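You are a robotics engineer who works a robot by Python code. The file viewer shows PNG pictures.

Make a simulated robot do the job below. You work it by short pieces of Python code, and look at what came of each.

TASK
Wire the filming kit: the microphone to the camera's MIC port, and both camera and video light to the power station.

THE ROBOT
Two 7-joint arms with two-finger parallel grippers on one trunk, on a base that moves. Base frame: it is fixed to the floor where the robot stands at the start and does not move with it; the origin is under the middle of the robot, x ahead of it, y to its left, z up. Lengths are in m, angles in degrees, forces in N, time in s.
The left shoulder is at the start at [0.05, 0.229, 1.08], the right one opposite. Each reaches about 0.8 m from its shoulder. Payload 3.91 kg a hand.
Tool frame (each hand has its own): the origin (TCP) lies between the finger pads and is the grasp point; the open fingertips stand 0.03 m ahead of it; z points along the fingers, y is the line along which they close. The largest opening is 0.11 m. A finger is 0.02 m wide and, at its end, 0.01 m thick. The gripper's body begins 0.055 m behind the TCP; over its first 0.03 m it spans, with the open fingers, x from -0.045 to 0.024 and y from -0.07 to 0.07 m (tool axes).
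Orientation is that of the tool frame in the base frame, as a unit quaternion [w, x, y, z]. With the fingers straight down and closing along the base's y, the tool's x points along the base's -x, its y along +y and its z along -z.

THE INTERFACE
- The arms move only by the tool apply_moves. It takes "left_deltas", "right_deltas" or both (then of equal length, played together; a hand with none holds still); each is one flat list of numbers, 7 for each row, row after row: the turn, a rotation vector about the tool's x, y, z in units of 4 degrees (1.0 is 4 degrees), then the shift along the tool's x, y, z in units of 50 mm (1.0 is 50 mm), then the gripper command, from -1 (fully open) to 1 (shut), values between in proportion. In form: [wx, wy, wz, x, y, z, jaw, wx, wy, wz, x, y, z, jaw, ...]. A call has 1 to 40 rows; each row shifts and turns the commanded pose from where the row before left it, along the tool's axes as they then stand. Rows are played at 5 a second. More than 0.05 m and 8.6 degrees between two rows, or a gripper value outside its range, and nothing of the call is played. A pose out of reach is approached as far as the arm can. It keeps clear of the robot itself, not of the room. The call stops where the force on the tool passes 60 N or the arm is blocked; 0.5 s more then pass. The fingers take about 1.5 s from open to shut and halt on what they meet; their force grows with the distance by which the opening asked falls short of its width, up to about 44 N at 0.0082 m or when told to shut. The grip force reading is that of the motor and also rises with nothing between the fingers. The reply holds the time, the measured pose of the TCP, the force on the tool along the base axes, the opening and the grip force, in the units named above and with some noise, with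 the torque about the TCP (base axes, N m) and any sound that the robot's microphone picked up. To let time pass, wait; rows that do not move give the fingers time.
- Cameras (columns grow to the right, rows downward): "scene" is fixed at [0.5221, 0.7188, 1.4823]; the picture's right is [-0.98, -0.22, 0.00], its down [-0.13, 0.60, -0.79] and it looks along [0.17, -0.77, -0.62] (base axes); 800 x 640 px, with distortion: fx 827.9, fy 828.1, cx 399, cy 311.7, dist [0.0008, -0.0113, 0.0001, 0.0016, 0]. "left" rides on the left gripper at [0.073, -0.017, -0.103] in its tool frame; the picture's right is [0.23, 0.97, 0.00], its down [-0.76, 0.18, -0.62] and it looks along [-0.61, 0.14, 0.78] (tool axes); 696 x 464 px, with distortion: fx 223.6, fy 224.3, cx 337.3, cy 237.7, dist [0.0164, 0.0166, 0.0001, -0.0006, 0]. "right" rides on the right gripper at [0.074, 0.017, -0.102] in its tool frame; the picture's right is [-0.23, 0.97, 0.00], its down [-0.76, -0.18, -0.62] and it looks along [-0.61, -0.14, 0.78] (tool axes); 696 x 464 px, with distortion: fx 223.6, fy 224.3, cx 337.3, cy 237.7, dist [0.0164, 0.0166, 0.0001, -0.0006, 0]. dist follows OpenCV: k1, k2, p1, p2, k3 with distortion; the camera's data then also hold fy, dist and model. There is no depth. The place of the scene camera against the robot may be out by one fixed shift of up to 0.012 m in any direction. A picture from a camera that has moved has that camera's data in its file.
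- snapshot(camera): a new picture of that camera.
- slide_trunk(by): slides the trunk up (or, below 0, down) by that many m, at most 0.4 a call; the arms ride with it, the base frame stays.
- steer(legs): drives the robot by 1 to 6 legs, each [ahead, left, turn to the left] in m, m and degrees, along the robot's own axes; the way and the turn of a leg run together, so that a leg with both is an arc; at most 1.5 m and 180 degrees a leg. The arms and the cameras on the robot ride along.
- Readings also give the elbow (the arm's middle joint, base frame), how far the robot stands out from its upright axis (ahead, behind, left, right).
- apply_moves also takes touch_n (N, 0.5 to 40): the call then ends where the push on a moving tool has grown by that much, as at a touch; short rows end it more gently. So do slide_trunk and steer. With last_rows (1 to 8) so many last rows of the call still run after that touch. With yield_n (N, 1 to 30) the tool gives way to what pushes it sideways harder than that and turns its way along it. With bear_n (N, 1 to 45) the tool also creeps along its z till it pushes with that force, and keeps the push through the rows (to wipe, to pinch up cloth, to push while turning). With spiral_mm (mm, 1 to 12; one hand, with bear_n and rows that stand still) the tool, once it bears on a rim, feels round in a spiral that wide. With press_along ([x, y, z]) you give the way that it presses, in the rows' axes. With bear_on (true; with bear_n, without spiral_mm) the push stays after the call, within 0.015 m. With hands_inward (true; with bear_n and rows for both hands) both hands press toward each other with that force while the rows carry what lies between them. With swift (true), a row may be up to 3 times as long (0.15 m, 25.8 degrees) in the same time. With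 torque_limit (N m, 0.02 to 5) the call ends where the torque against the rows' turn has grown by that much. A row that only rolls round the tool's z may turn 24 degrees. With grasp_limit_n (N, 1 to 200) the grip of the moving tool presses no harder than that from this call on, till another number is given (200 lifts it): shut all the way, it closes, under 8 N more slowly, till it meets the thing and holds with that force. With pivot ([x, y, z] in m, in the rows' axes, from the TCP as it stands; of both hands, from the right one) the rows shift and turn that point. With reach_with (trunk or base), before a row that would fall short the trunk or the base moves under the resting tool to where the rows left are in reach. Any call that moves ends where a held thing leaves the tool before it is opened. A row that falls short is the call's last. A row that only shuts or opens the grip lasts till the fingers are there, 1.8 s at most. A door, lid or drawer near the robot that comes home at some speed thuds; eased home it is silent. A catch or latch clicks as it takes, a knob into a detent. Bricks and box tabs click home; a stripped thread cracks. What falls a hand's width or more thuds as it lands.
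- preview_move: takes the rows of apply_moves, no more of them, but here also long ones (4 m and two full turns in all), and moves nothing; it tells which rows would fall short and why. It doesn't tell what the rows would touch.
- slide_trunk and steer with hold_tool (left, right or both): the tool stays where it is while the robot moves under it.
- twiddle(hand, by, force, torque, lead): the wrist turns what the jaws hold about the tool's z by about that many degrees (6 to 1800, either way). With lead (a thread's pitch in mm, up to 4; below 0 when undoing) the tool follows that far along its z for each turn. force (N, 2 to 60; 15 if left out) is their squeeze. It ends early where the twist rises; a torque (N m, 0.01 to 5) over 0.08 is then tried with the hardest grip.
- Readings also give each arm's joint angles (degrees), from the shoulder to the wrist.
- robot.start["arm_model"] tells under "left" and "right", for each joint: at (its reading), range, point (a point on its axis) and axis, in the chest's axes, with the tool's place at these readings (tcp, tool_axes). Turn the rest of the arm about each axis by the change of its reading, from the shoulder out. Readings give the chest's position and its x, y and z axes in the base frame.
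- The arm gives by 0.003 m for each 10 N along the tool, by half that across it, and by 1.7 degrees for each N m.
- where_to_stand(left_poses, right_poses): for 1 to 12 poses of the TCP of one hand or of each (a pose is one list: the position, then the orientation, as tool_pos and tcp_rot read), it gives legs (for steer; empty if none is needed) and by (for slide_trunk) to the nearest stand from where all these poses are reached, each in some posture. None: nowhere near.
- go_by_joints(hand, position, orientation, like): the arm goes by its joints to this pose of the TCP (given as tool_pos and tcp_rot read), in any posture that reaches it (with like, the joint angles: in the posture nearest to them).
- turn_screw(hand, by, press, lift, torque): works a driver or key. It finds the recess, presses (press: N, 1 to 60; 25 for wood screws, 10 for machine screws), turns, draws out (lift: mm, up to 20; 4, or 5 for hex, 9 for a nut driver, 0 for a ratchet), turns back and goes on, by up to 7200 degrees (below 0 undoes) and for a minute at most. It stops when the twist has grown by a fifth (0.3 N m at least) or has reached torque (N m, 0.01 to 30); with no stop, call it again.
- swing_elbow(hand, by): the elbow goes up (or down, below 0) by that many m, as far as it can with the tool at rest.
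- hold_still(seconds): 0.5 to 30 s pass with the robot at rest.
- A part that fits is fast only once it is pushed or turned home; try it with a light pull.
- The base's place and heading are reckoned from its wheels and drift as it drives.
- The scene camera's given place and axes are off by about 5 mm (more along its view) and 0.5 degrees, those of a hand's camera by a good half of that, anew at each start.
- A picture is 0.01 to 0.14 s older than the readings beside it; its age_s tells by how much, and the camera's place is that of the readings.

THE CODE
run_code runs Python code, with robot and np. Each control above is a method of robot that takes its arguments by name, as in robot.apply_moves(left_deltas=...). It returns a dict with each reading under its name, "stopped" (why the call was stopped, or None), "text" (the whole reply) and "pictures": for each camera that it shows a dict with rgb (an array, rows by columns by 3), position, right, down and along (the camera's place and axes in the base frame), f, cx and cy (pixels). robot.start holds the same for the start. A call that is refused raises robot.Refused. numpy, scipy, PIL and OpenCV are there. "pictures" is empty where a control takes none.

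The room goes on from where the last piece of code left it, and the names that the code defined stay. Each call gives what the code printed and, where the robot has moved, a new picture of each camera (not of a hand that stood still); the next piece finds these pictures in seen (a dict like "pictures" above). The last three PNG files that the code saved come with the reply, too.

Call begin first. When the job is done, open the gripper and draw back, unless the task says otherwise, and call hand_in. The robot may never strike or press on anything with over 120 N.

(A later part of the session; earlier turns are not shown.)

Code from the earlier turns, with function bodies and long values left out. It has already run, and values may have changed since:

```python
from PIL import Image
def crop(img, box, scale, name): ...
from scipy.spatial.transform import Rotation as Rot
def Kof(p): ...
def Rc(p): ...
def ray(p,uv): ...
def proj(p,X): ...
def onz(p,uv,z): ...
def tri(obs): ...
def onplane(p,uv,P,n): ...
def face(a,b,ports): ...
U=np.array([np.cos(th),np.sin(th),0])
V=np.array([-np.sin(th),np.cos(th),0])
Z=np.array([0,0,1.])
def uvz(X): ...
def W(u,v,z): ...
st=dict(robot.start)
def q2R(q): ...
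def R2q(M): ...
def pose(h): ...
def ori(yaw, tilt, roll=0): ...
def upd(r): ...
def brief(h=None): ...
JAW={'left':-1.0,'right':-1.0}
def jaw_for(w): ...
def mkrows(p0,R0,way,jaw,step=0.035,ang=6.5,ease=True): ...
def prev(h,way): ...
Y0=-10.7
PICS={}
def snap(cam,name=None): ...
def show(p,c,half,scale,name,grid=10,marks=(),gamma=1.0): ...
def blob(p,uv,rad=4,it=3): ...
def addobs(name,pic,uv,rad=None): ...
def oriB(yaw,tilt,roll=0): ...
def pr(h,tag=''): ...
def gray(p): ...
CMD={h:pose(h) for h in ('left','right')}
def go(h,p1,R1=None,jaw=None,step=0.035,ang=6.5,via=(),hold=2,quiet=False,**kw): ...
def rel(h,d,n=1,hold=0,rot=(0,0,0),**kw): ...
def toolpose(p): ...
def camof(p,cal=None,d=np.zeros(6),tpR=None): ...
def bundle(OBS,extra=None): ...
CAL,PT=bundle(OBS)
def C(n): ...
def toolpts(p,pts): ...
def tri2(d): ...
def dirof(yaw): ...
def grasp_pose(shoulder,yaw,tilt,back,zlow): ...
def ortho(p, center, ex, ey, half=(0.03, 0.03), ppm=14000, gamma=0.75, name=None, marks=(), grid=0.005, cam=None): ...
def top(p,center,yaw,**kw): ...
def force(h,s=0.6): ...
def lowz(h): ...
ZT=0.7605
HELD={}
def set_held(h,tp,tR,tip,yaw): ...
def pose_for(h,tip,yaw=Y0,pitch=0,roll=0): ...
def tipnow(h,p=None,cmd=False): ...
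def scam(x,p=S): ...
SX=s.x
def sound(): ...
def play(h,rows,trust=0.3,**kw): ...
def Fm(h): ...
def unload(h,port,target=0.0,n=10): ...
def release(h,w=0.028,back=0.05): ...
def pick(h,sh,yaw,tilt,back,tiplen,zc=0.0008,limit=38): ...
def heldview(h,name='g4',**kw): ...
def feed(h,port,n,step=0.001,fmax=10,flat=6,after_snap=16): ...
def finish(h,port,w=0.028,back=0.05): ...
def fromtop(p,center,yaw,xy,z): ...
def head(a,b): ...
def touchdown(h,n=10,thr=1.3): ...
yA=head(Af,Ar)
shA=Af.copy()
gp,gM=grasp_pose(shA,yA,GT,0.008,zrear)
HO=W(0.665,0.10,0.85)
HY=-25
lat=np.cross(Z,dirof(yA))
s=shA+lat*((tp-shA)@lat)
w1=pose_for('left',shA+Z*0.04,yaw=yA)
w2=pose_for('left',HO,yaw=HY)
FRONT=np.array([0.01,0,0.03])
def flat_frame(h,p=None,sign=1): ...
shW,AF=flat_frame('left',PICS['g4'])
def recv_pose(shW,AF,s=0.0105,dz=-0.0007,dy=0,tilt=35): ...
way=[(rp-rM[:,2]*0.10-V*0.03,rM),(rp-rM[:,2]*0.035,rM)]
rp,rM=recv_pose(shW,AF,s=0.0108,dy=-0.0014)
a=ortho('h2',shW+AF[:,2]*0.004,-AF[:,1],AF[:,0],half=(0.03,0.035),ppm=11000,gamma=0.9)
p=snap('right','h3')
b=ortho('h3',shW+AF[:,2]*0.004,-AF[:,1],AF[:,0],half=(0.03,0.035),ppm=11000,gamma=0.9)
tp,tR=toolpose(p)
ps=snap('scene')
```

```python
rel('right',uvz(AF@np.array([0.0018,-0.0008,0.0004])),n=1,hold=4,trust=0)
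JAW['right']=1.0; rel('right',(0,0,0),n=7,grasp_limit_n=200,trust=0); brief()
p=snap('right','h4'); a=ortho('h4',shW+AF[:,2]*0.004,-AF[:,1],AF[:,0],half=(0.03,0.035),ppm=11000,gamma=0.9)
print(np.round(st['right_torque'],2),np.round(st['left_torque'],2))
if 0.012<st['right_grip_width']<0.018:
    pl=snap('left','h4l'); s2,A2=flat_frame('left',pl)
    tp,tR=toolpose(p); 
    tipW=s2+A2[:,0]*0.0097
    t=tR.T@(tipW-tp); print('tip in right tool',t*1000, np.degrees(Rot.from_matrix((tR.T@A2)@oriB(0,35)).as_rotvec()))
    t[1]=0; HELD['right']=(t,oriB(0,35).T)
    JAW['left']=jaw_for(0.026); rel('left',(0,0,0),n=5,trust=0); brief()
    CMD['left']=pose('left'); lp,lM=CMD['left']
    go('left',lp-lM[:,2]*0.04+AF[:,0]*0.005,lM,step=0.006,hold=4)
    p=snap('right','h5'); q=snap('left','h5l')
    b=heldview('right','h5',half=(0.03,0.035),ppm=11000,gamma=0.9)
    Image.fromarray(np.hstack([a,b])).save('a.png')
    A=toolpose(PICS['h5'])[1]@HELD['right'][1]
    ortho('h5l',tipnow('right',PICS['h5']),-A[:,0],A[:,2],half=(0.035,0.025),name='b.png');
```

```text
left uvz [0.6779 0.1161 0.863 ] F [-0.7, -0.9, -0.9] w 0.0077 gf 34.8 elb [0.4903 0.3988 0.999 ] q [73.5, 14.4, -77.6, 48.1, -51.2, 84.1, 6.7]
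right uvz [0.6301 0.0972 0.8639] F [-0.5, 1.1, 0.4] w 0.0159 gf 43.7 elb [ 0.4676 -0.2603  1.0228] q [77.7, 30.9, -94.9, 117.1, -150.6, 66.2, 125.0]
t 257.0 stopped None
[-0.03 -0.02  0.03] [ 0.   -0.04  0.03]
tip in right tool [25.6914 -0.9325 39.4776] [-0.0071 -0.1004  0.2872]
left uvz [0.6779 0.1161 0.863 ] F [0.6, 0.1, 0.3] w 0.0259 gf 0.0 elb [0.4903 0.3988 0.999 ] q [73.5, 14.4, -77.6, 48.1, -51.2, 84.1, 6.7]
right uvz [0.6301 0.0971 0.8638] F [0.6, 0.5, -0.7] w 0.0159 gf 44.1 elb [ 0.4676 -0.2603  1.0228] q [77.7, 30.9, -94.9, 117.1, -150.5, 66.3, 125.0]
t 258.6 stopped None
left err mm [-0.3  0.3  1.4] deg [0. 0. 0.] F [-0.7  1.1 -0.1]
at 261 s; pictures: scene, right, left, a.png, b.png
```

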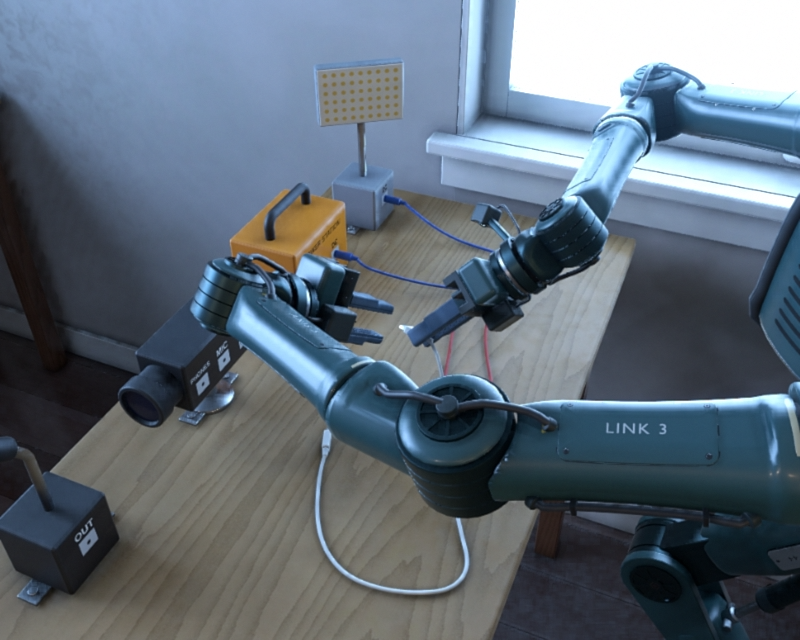

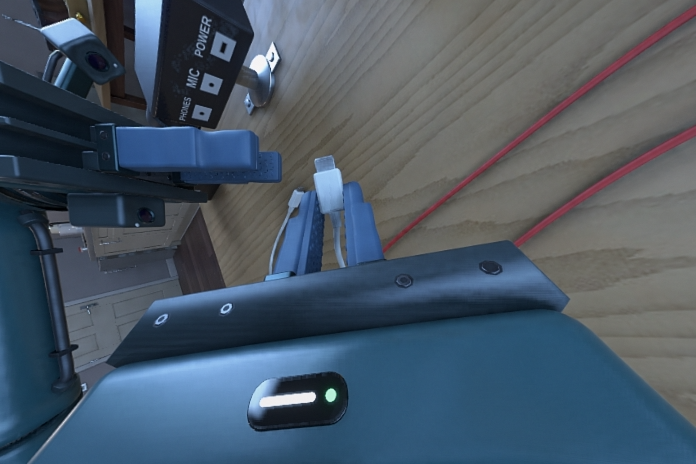

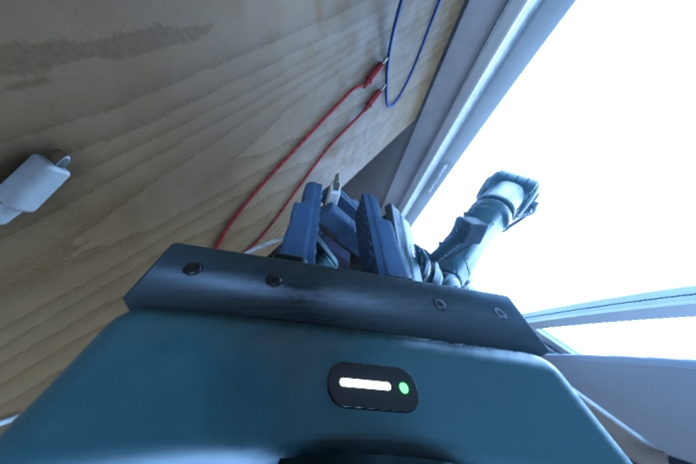

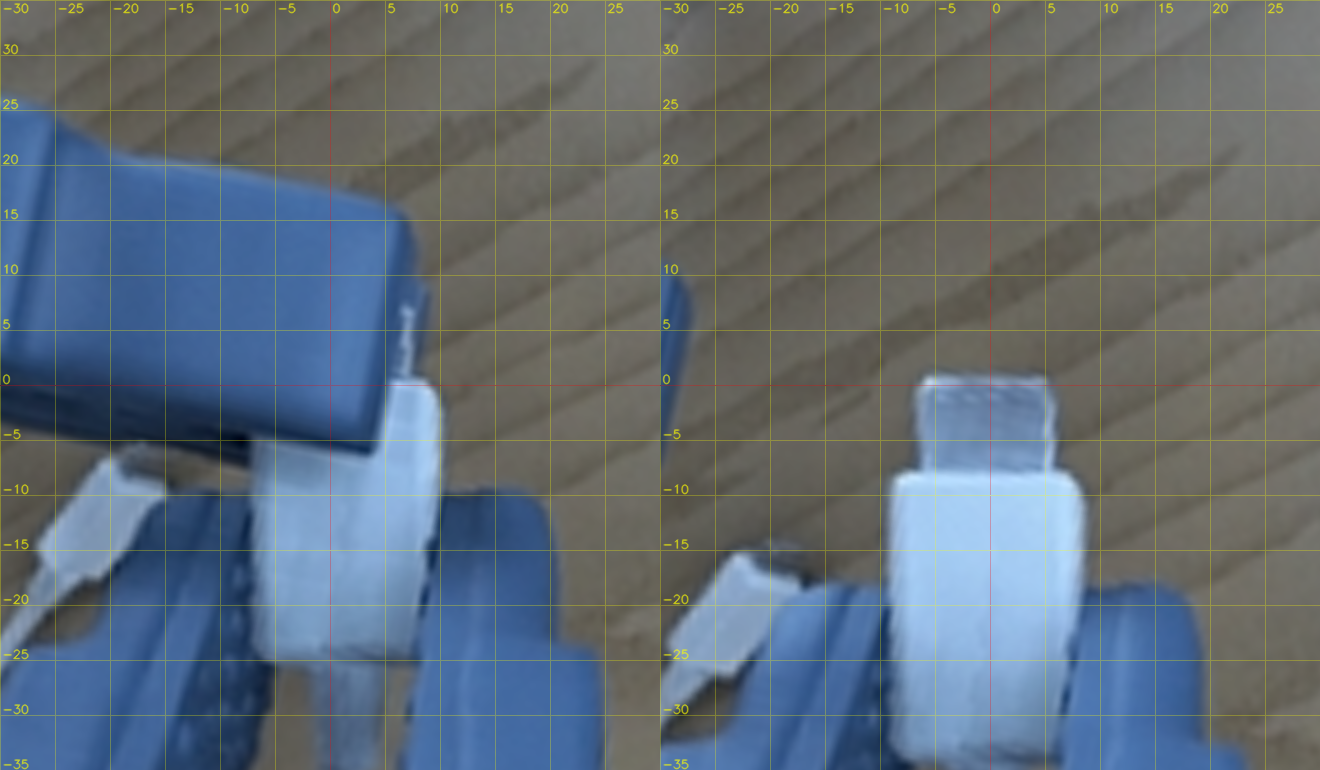

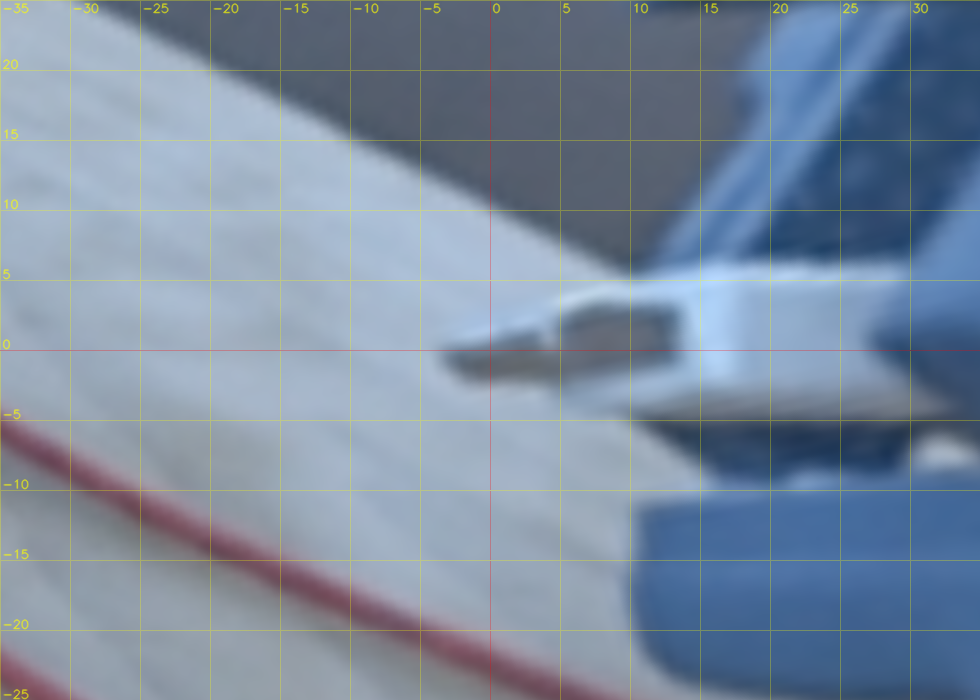

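```python
lp,lM=CMD['left']
way=[(lp-U*0.02+V*0.06+Z*0.02,lM),(W(0.68,0.31,0.90),oriB(-20,15,-20)),(W(0.73,0.42,0.86),oriB(Y0,45))]
prev('left',way); go('left',*way[-1],via=way[:-1],step=0.025); brief('left')
t,A=HELD['right']; HELD['right']=(t+A@np.array([0.0004,0.0004,0.0002]),A)
port=PT['pusb']
tip0=tipnow('right',cmd=True)
way=[pose_for('right',tip0,yaw=HY,roll=r_) for r_ in (24,12,0)]+[pose_for('right',port-U*0.035+Z*0.006),pose_for('right',port-U*0.005+Z*0.0005)]
prev('right',way); go('right',*way[-1],via=way[:-1],step=0.01,ang=4,hold=4); brief('right')
def align_view(h,port,name='i1'):
    p=snap(h,name); print('tip-port',np.round(uvz(tipnow(h,p)-port)*1000,1),'cmd',np.round(uvz(tipnow(h,cmd=True)-port)*1000,1))
    a=top(name,port,Y0,half=(0.02,0.02),ppm=18000,marks=[tipnow(h,p)])
    ps=snap('scene'); b=ortho(ps,port,-U,Z,cam=scam(SX,ps),half=(0.02,0.02),ppm=18000,marks=[tipnow(h,p)])
    Image.fromarray(np.hstack([a,b])).save('a.png')
align_view('right',port)
```

```text
every row is in reach
left err mm [-2.2  0.2  0.5] deg [ 0.28  0.19 -0.13] F [-0.1  0.4 -0.3]
left uvz [0.7278 0.4202 0.8605] F [0.0, 0.4, -0.3] w 0.0259 gf 0.1 elb [0.3638 0.6051 1.0485] q [77.4, 60.9, -90.3, 102.4, -136.6, 50.8, 59.0]
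t 264.9 stopped None
every row is in reach
right err mm [-0.  -0.2 -0.5] deg [-0.02  0.17 -0.26] F [ 0.1 -0.9 -1.2]
right uvz [0.7983 0.0012 0.8219] F [-0.1, -0.9, -1.2] w 0.0159 gf 44.1 elb [ 0.4911 -0.2112  1.0532] q [83.9, 21.5, -101.0, 72.1, -123.7, 56.8, 64.9]
t 272.2 stopped None
tip-port [-6.4 -0.6 -0.9] cmd [-5.  -0.1  0.3]
at 272 s; pictures: scene, right, left, a.png
```

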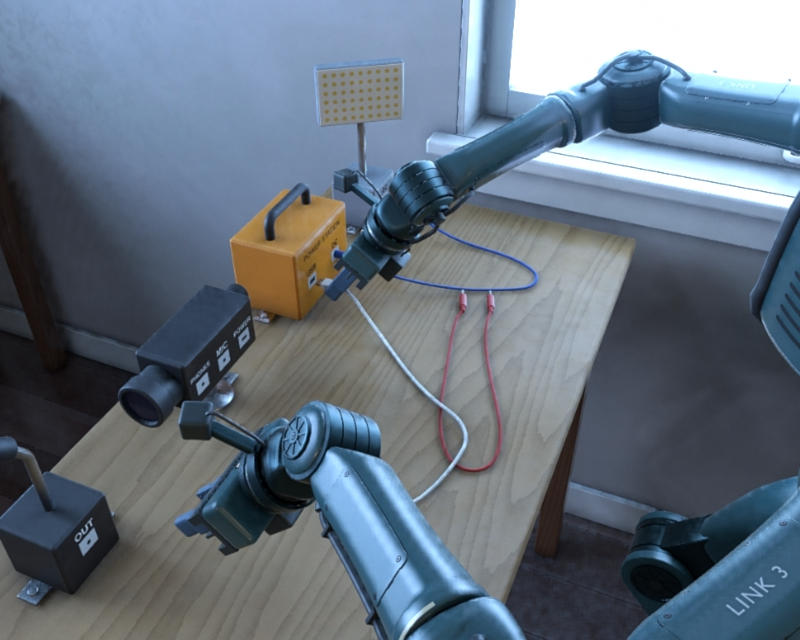

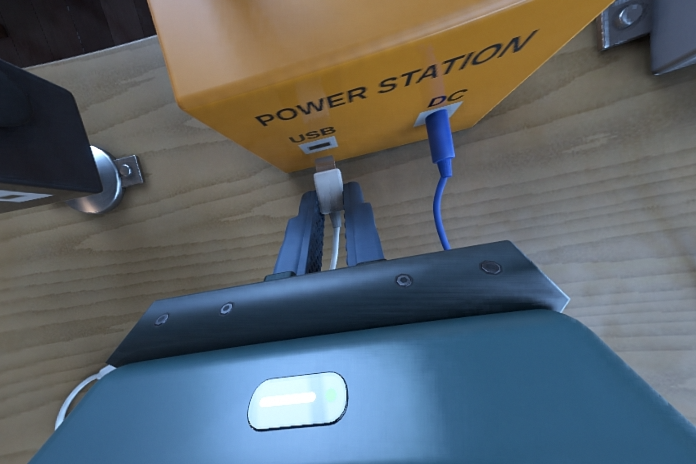

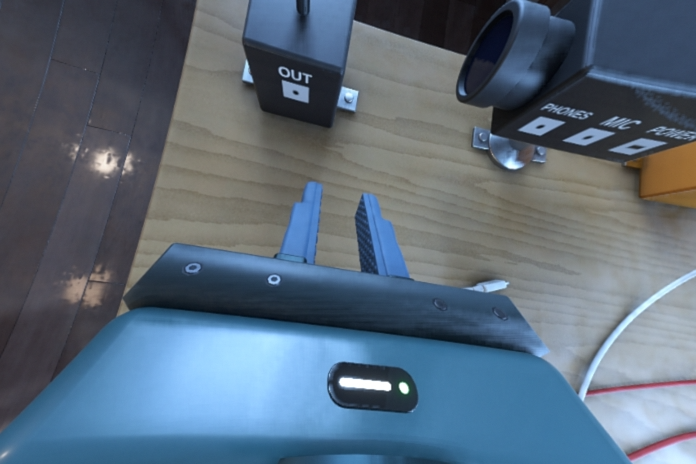

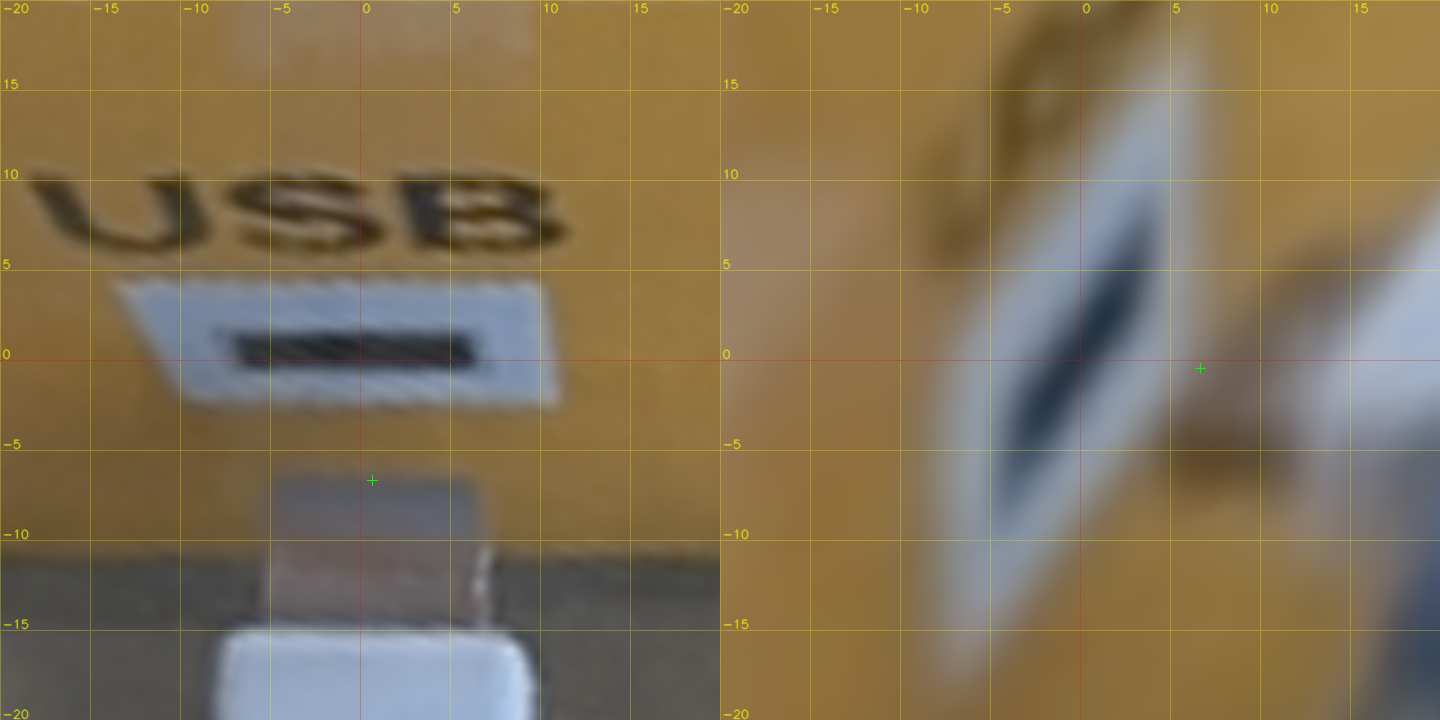

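```python
rel('right',(0.003,0.0009,0.0008),n=2,hold=3,trust=0)
p=snap('right','i2'); print('tip-port',np.round(uvz(tipnow('right',p)-port)*1000,1))
a=top('i2',port,Y0,half=(0.02,0.02),ppm=18000,marks=[tipnow('right',p)])
print(feed('right',port,26,fmax=22,after_snap=18))
p=snap('right','i5'); b=top('i5',port,Y0,half=(0.02,0.02),ppm=18000,marks=[tipnow('right',p)]);
Image.fromarray(np.hstack([a,b])).save('a.png')
```

```text
tip-port [-4.   1.3  0.6]
cmd [-1.   0.8  1.1] read [-2.   1.1  1. ] F [0.9 0.4 0.4] T [-0.03  0.01  0.02]
cmd [-0.   0.8  1.1] read [-1.   1.6  1. ] F [ 0.  -0.1 -0.2] T [0.03 0.01 0.02]
cmd [1.  0.8 1.1] read [-0.5  0.4  1.2] F [-0.2 -0.5 -0.5] T [-0.03 -0.01 -0.03]
cmd [2.  0.8 1.1] read [0.3 1.8 1. ] F [-0.7 -0.8 -0.8] T [ 0.01  0.02 -0.03]
cmd [3.  0.8 1.1] read [2.2 0.4 1.2] F [-2.6  0.3 -0.2] T [0.01 0.02 0.01]
cmd [4.  0.8 1.1] read [2.8 0.1 1.3] F [-1.8  0.8 -0.6] T [-0.    0.07  0.03]
cmd [5.  0.8 1.1] read [4.7 1.  0.8] F [-5.   0.1 -0.2] T [ 0.    0.03 -0.02]
cmd [6.  0.8 1.1] read [4.9 1.  0.8] F [-6.4  0.   1.5] T [-0.    0.07  0.  ]
cmd [7.  0.8 1.1] read [4.9 0.2 1.4] F [-7.2  0.4  0.2] T [-0.    0.13 -0.01]
cmd [8.  0.8 1.1] read [4.9 0.2 1.4] F [-7.   0.2  1.2] T [ 0.    0.14 -0.02]
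cmd [9.  0.8 1.1] read [ 5.7 -0.1  0.5] F [-9.6 -0.5  1.4] T [-0.03  0.11 -0.04]
cmd [10.   0.8  1.1] read [5.6 0.1 0.4] F [-10.   -2.    1.9] T [-0.01  0.08 -0.02]
cmd [11.   0.8  1.1] read [6.  0.1 0.3] F [-12.7   0.    1.3] T [-0.    0.13 -0.03]
   SOUND ['heard: snap']
cmd [12.   0.8  1.1] read [9.3 1.  0.7] F [-8.  -0.1  1.7] T [-0.01  0.08  0.02]
cmd [13.   0.8  1.1] read [9.7 1.8 1.3] F [-9.4 -0.5  1.1] T [-0.02  0.09 -0.03]
cmd [14.   0.8  1.1] read [9.8 1.7 1.4] F [-12.7  -2.6   1.9] T [-0.04  0.14  0.  ]
cmd [15.   0.8  1.1] read [9.9 1.8 1.4] F [-13.1  -0.7   2.6] T [-0.02  0.14 -0.02]
cmd [16.   0.8  1.1] read [9.9 1.7 1.4] F [-14.4  -1.2   2.7] T [-0.04  0.15  0.  ]
cmd [17.   0.8  1.1] read [10.   1.6  1.4] F [-17.9  -2.1   3.1] T [-0.07  0.21 -0.02]
cmd [18.   0.8  1.1] read [10.   1.8  1.4] F [-21.4  -2.6   3.1] T [-0.03  0.26 -0.06]
True
at 291 s; pictures: scene, right, a.png
```

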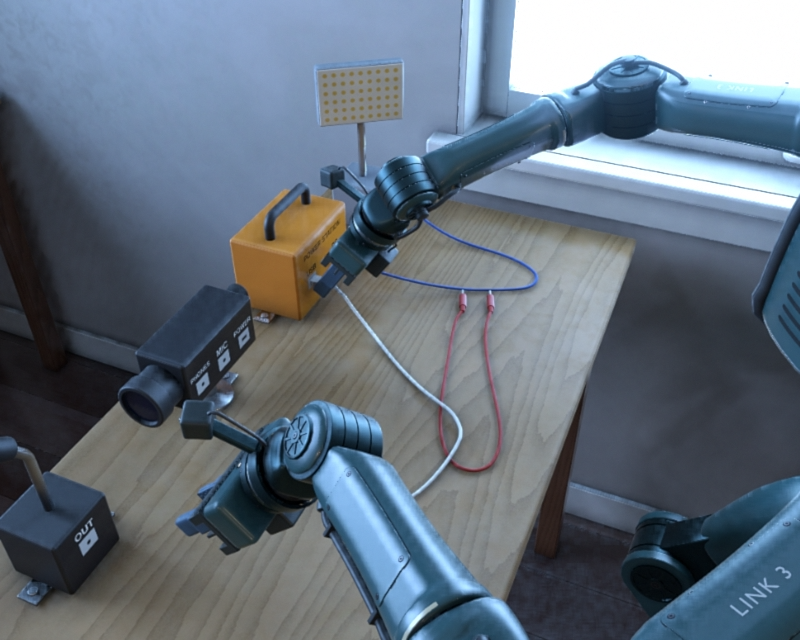

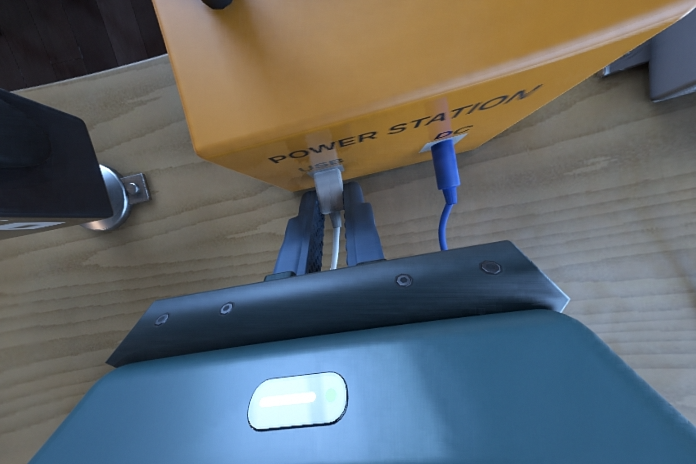

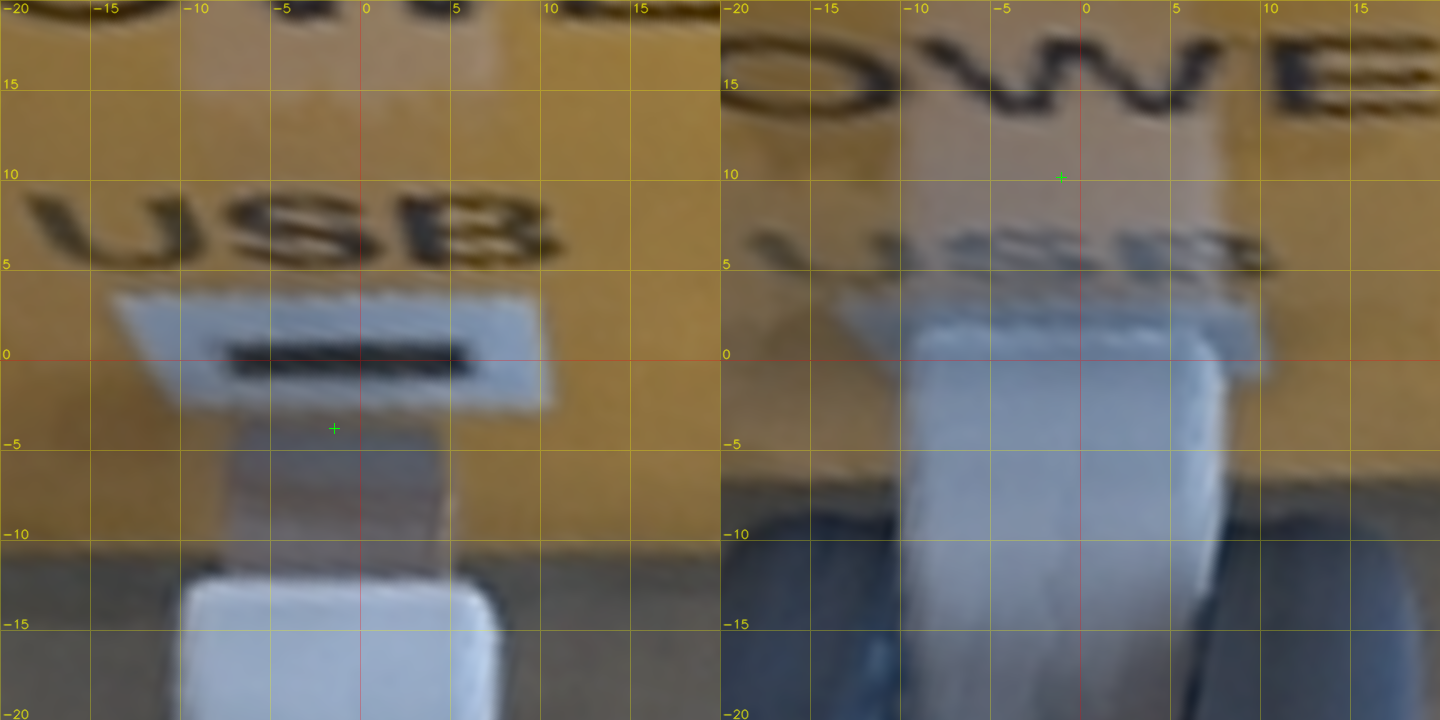

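```python
finish('right',port,w=0.032,back=0.06)
go('right',W(0.72,-0.08,0.90),oriB(Y0,30),step=0.02); p=snap('right','r12')
p=snap('left','w5'); Cg=onz(C('w5'),(492,286),ZT+0.008); print(uvz(Cg))
gp,gM=grasp_pose(Cg,-75,20,0.0,ZT+0.04)
via=[(W(0.70,0.33,0.87),oriB(-40,30))]
prev('left',via+[(gp,gM)])
go('left',gp,gM,via=via,step=0.02,hold=4); brief('left')
p=snap('left','w6'); Cg[2]=ZT+0.0125
top('w6',Cg,-75,half=(0.025,0.035),ppm=12000,name='a.png',gamma=1.2);
```

```text
read [9.9 1.7 1.4] F [-13.1  -0.6   0.9]
read [10.   1.6  1.4] F [-7.  -0.8  1.8]
read [9.9 1.5 1.6] F [-0.2 -0.1  1.7]
pull
read [9.8 1.7 1.4] F [ 2.4 -0.9  1.7]
back
read [9.9 1.7 1.5] F [-2.2 -1.6  2.3]
read [9.9 1.6 1.5] F [-0.6  0.3  3.1]
opened 0.0315 [0.8 0.4 0.1]
right err mm [ 1.4 -0.9  0.6] deg [0. 0. 0.] F [-0.2  0.1  0.5]
right err mm [-0.2 -0.3  0. ] deg [ 0.28  0.17 -0.04] F [ 0.2  0.  -0.4]
[0.712  0.2302 0.7685]
every row is in reach
left err mm [-0.1  0.1  1.4] deg [ 0.28  0.03 -0.06] F [ 0.5 -0.  -0.9]
left uvz [0.7116 0.2311 0.8335] F [0.5, -0.1, -0.9] w 0.0259 gf 0.0 elb [0.4675 0.4958 1.0481] q [82.6, 33.3, -91.5, 80.1, -88.9, 64.6, -18.9]
t 306.4 stopped None
at 306 s; pictures: scene, right, left, a.png
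```

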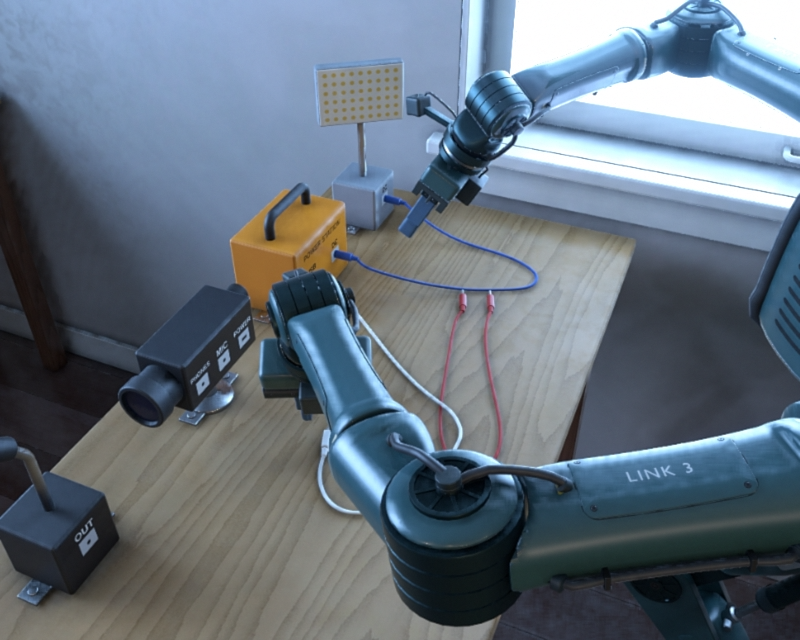

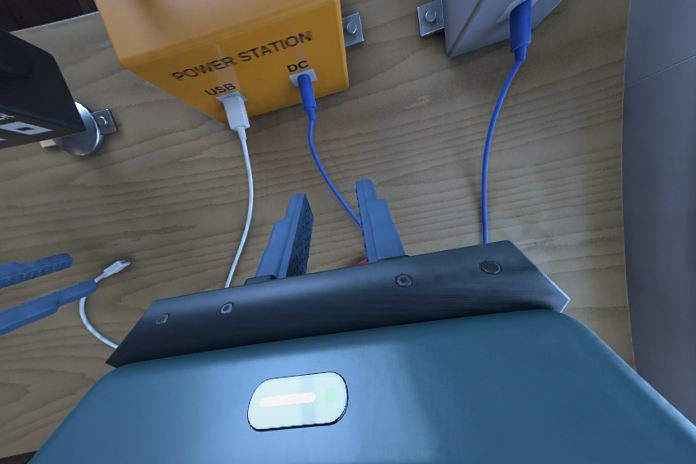

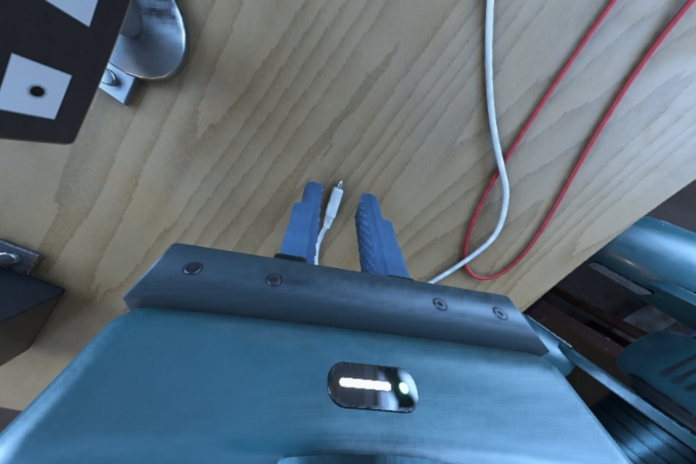

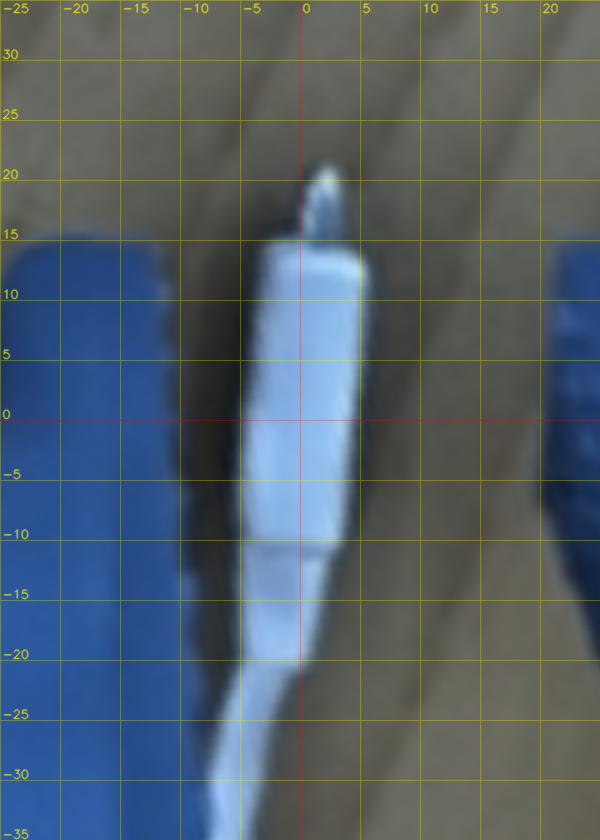

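```python
Cf=fromtop('w6',Cg,-75,(1.6,13.4),ZT+0.0125); Cr=fromtop('w6',Cg,-75,(-0.6,-11),ZT+0.0125); yC=head(Cf,Cr); print(yC,uvz(Cf))
shC=Cf.copy(); shC[2]=ZT+0.00625
GT=-10
zrear=ZT+0.001+0.02*np.sin(np.radians(-GT))
gp,gM=grasp_pose(shC,yC,GT,0.008,zrear)
prev('left',[(gp+Z*0.025,gM),(gp,gM)])
JAW['left']=jaw_for(0.022)
go('left',gp+Z*0.022,gM,step=0.015,ang=5,hold=3); go('left',gp+Z*0.004,gM,step=0.005,hold=3); brief('left')
p=snap('left','w7'); a=top('w7',Cf,yC,half=(0.02,0.03),ppm=12000,gamma=1.2,marks=[Cf,Cr])
go('left',gp,gM,step=0.002,hold=3)
JAW['left']=1.0; rel('left',(0,0,0),n=6,grasp_limit_n=38,trust=0); brief('left')
p=snap('left','g3'); tp,tR=toolpose(p); tp=(tp+CMD['left'][0])/2
lat=np.cross(Z,dirof(yC)); s=shC+lat*((tp-shC)@lat)
set_held('left',tp,tR,s,yC); print(HELD['left'][0]*1000)
b=top('g3',Cf,yC,half=(0.02,0.03),ppm=12000,gamma=1.0,marks=[Cf,Cr])
Image.fromarray(np.hstack([a,b])).save('a.png')
```

```text
-80.15208170220642 [0.7164 0.2174 0.773 ]
every row is in reach
left err mm [1.6 0.4 1.2] deg [-0.31  0.01 -0.07] F [ 0.2  0.1 -0.9]
left err mm [ 0.9 -0.2 -0.3] deg [0.18 0.03 0.17] F [0.4 0.4 0. ]
left uvz [0.7197 0.2106 0.7965] F [0.5, 0.3, 0.0] w 0.0218 gf 0.0 elb [0.5063 0.3651 1.0519] q [84.5, 8.3, -101.4, 51.6, -91.0, 86.3, -25.2]
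t 310.0 stopped None
left err mm [1.6 0.2 0.1] deg [0.18 0.03 0.17] F [ 0.1  0.4 -0.1]
left uvz [0.7204 0.2109 0.793 ] F [-0.3, 0.1, 0.4] w 0.007 gf 39.7 elb [0.5051 0.3671 1.0488] q [84.2, 8.4, -101.5, 51.7, -91.2, 86.0, -25.1]
t 313.1 stopped None
[-2.532  -0.0247 27.1752]
at 313 s; pictures: scene, left, a.png
```

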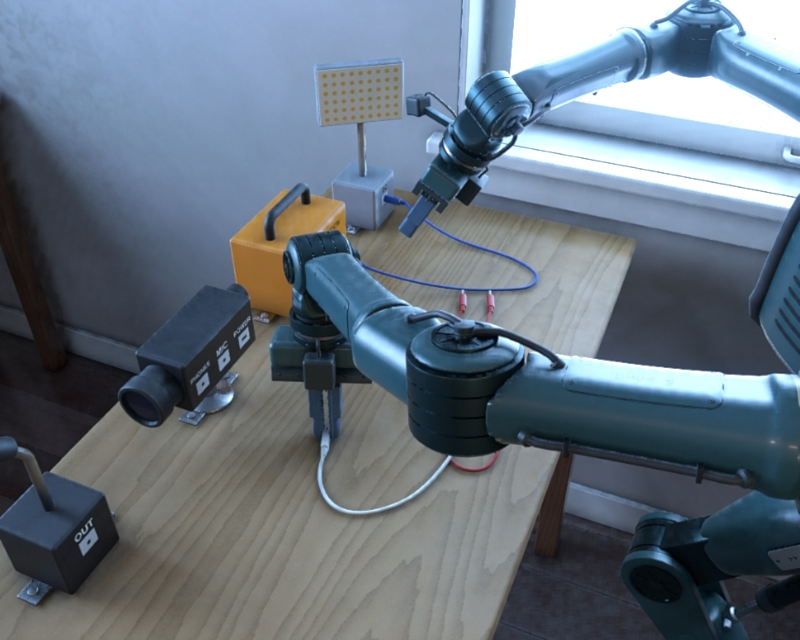

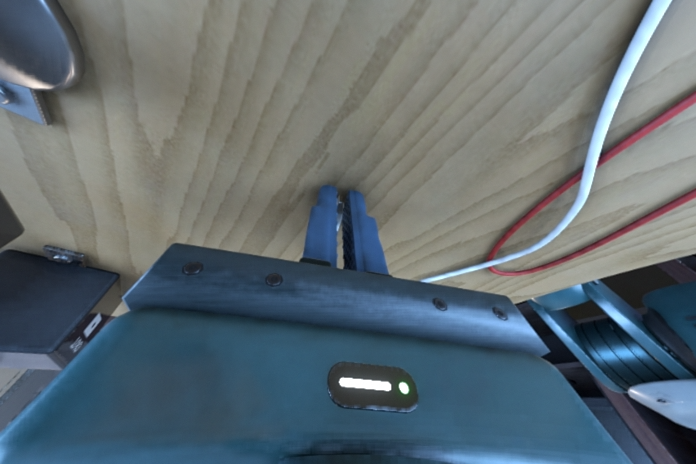

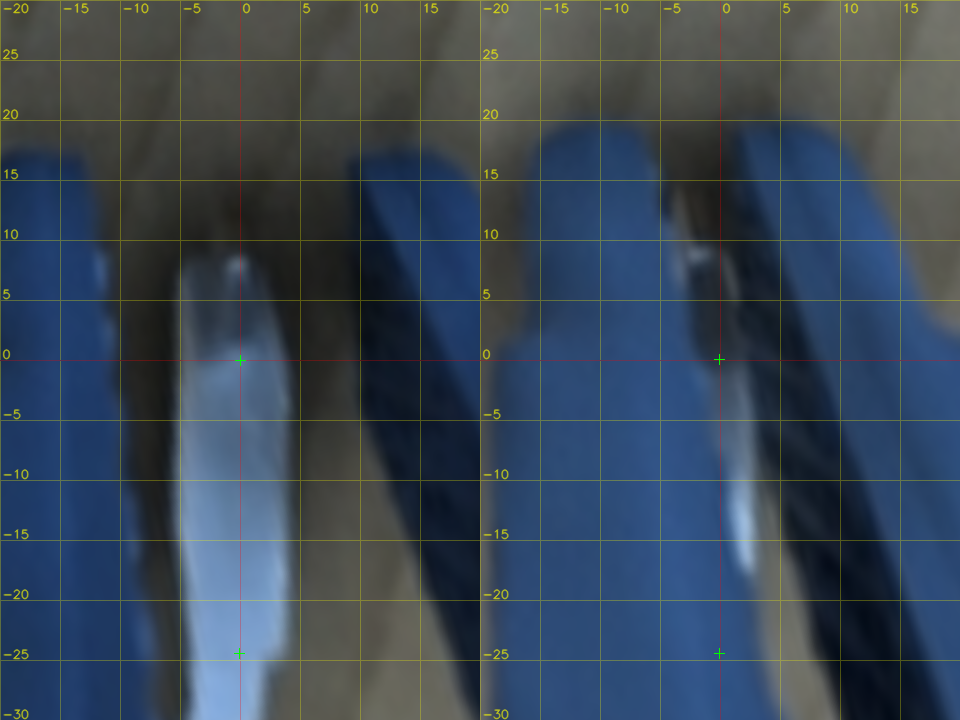

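```python
HO=W(0.67,0.16,0.85); HY=-22
w1=pose_for('left',shC+Z*0.04,yaw=yC); w2=pose_for('left',HO,yaw=HY)
rolls=[pose_for('left',HO,yaw=HY,roll=r_) for r_ in (-12,-24,-36,-48,-60)]
prev('left',[w1,w2]+rolls)
go('left',*w1,step=0.008); go('left',*w2,step=0.01,ang=4)
go('left',*rolls[-1],via=rolls[:-1],ang=4,hold=4); brief('left')
p=snap('left','g4')
shW,AF=flat_frame('left',PICS['g4'])
rp,rM=recv_pose(shW,AF)
JAW['right']=jaw_for(0.028)
way=[(rp-rM[:,2]*0.10-V*0.03,rM),(rp-rM[:,2]*0.035,rM)]
prev('right',way+[(rp,rM)])
go('right',*way[0],step=0.02,ang=5); brief('right')
go('right',*way[1],step=0.01,hold=4); brief('right')
p=snap('right','h1')
ortho('h1',shW+AF[:,2]*0.0035,-AF[:,1],AF[:,0],half=(0.035,0.045),ppm=11000,name='a.png',gamma=0.9);
```

```text
every row is in reach
left err mm [1.1 0.8 0.8] deg [-0.11 -0.1  -0.15] F [-0.2 -1.  -0.1]
left err mm [-0.1  0.2  1.3] deg [ 0.01 -0.05 -0.3 ] F [-0.5  0.4  0. ]
left err mm [-1.8  0.4 -1. ] deg [-0.02 -0.1   0.32] F [ 0.6  1.  -0.8]
left uvz [0.6799 0.1813 0.8621] F [0.8, 0.9, -0.8] w 0.007 gf 39.7 elb [0.467  0.4545 0.9802] q [67.8, 24.7, -69.6, 54.8, -51.8, 84.5, 5.3]
t 322.6 stopped None
every row is in reach
right err mm [1.6 0.6 0.6] deg [ 0.19 -0.02 -0.15] F [-0.8 -0.4 -0.1]
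right uvz [0.5696 0.0995 0.9367] F [-0.9, -0.2, -0.1] w 0.0275 gf 0.1 elb [ 0.4737 -0.2575  1.068 ] q [88.0, 30.2, -89.5, 129.4, -135.4, 79.6, 123.8]
t 325.5 stopped None
right err mm [-1.3  0.9 -1.3] deg [ 0.17  0.02 -0.12] F [-0.2 -0.6 -0.4]
right uvz [0.6084 0.1489 0.8888] F [-0.3, -0.6, -0.4] w 0.0275 gf 0.2 elb [ 0.4945 -0.2078  1.0445] q [82.8, 20.7, -93.8, 115.1, -142.4, 74.1, 123.0]
t 328.0 stopped None
at 328 s; pictures: scene, right, left, a.png
```

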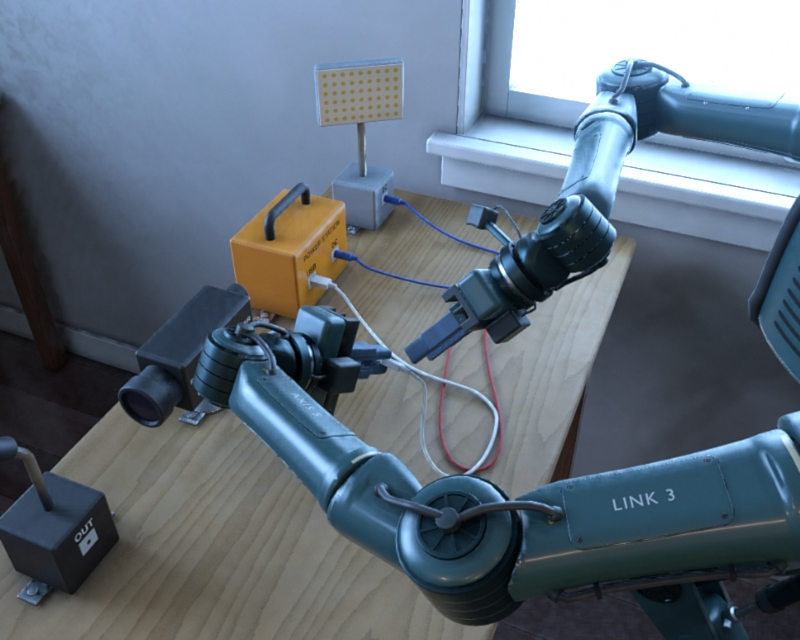

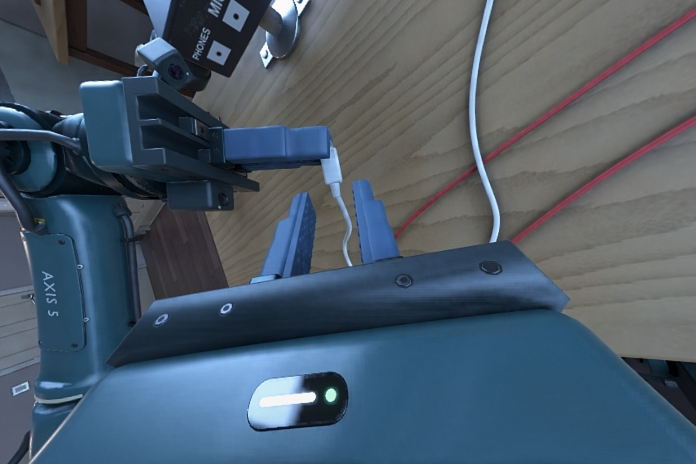

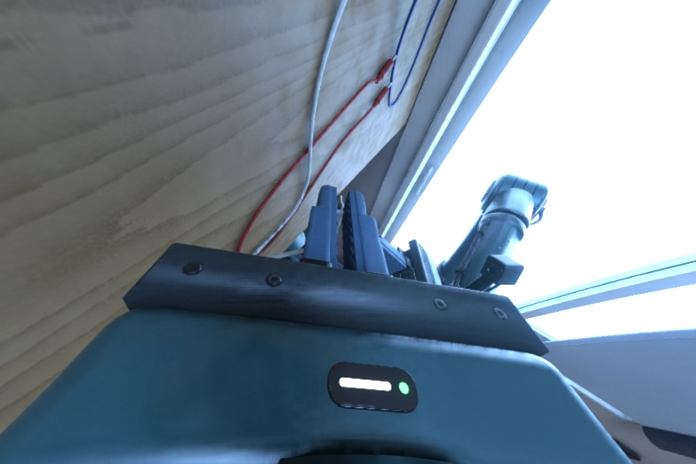

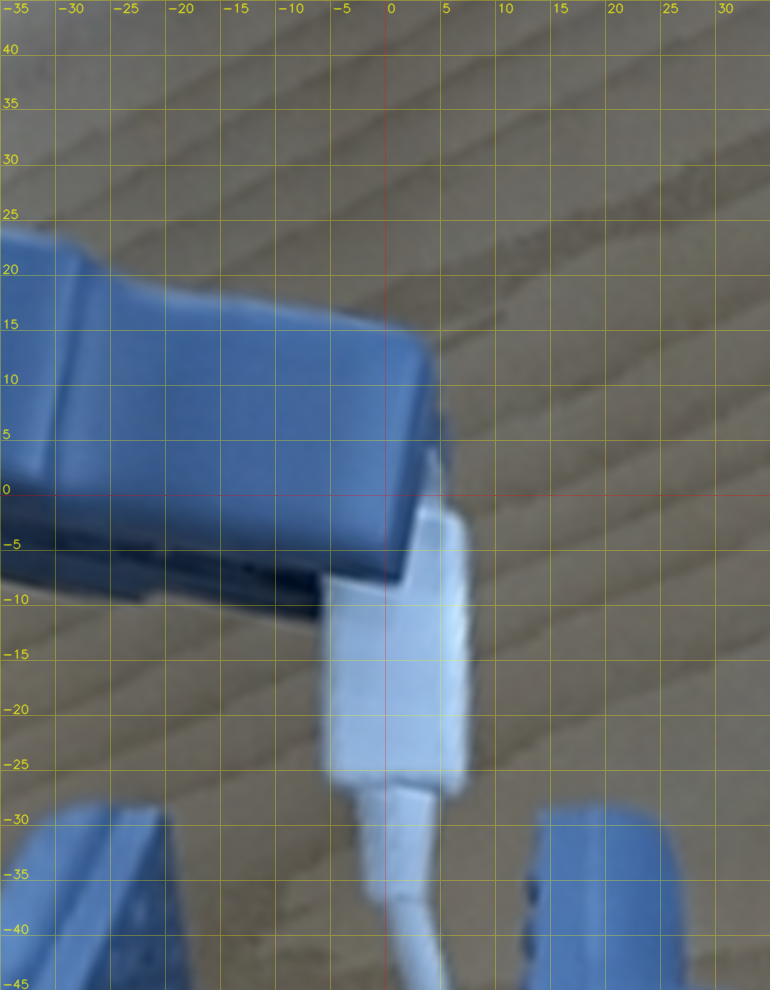

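```python
rp,rM=recv_pose(shW,AF,s=0.0106,dy=-0.0009)
go('right',rp-rM[:,2]*0.008,rM,step=0.005,hold=3)
go('right',rp,rM,step=0.003,hold=4); brief()
p=snap('right','h3'); b=ortho('h3',shW+AF[:,2]*0.0035,-AF[:,1],AF[:,0],half=(0.03,0.035),ppm=12000,gamma=0.9,name='a.png')
tp,tR=toolpose(p); print('front corner in plug frame',AF.T@(tp+tR@FRONT-shW)*1000)
```

```text
right err mm [-0.7  0.9  1. ] deg [0.13 0.05 0.38] F [0.3 0.1 0.8]
right err mm [ 0.7 -0.4  0.5] deg [ 0.19 -0.    0.52] F [0.4 0.2 0.6]
left uvz [0.6799 0.1813 0.8621] F [-0.5, 0.1, -0.2] w 0.0069 gf 39.3 elb [0.4694 0.458  0.9799] q [68.3, 25.0, -70.3, 55.0, -51.1, 84.2, 5.4]
right uvz [0.6326 0.1571 0.8653] F [0.4, 0.1, 0.6] w 0.0275 gf 0.1 elb [ 0.4911 -0.1971  1.0282] q [80.2, 19.0, -94.9, 108.6, -144.5, 69.4, 120.5]
t 331.4 stopped None
front corner in plug frame [-10.7435  -1.3373  -0.3051]
at 331 s; pictures: scene, right, a.png
```

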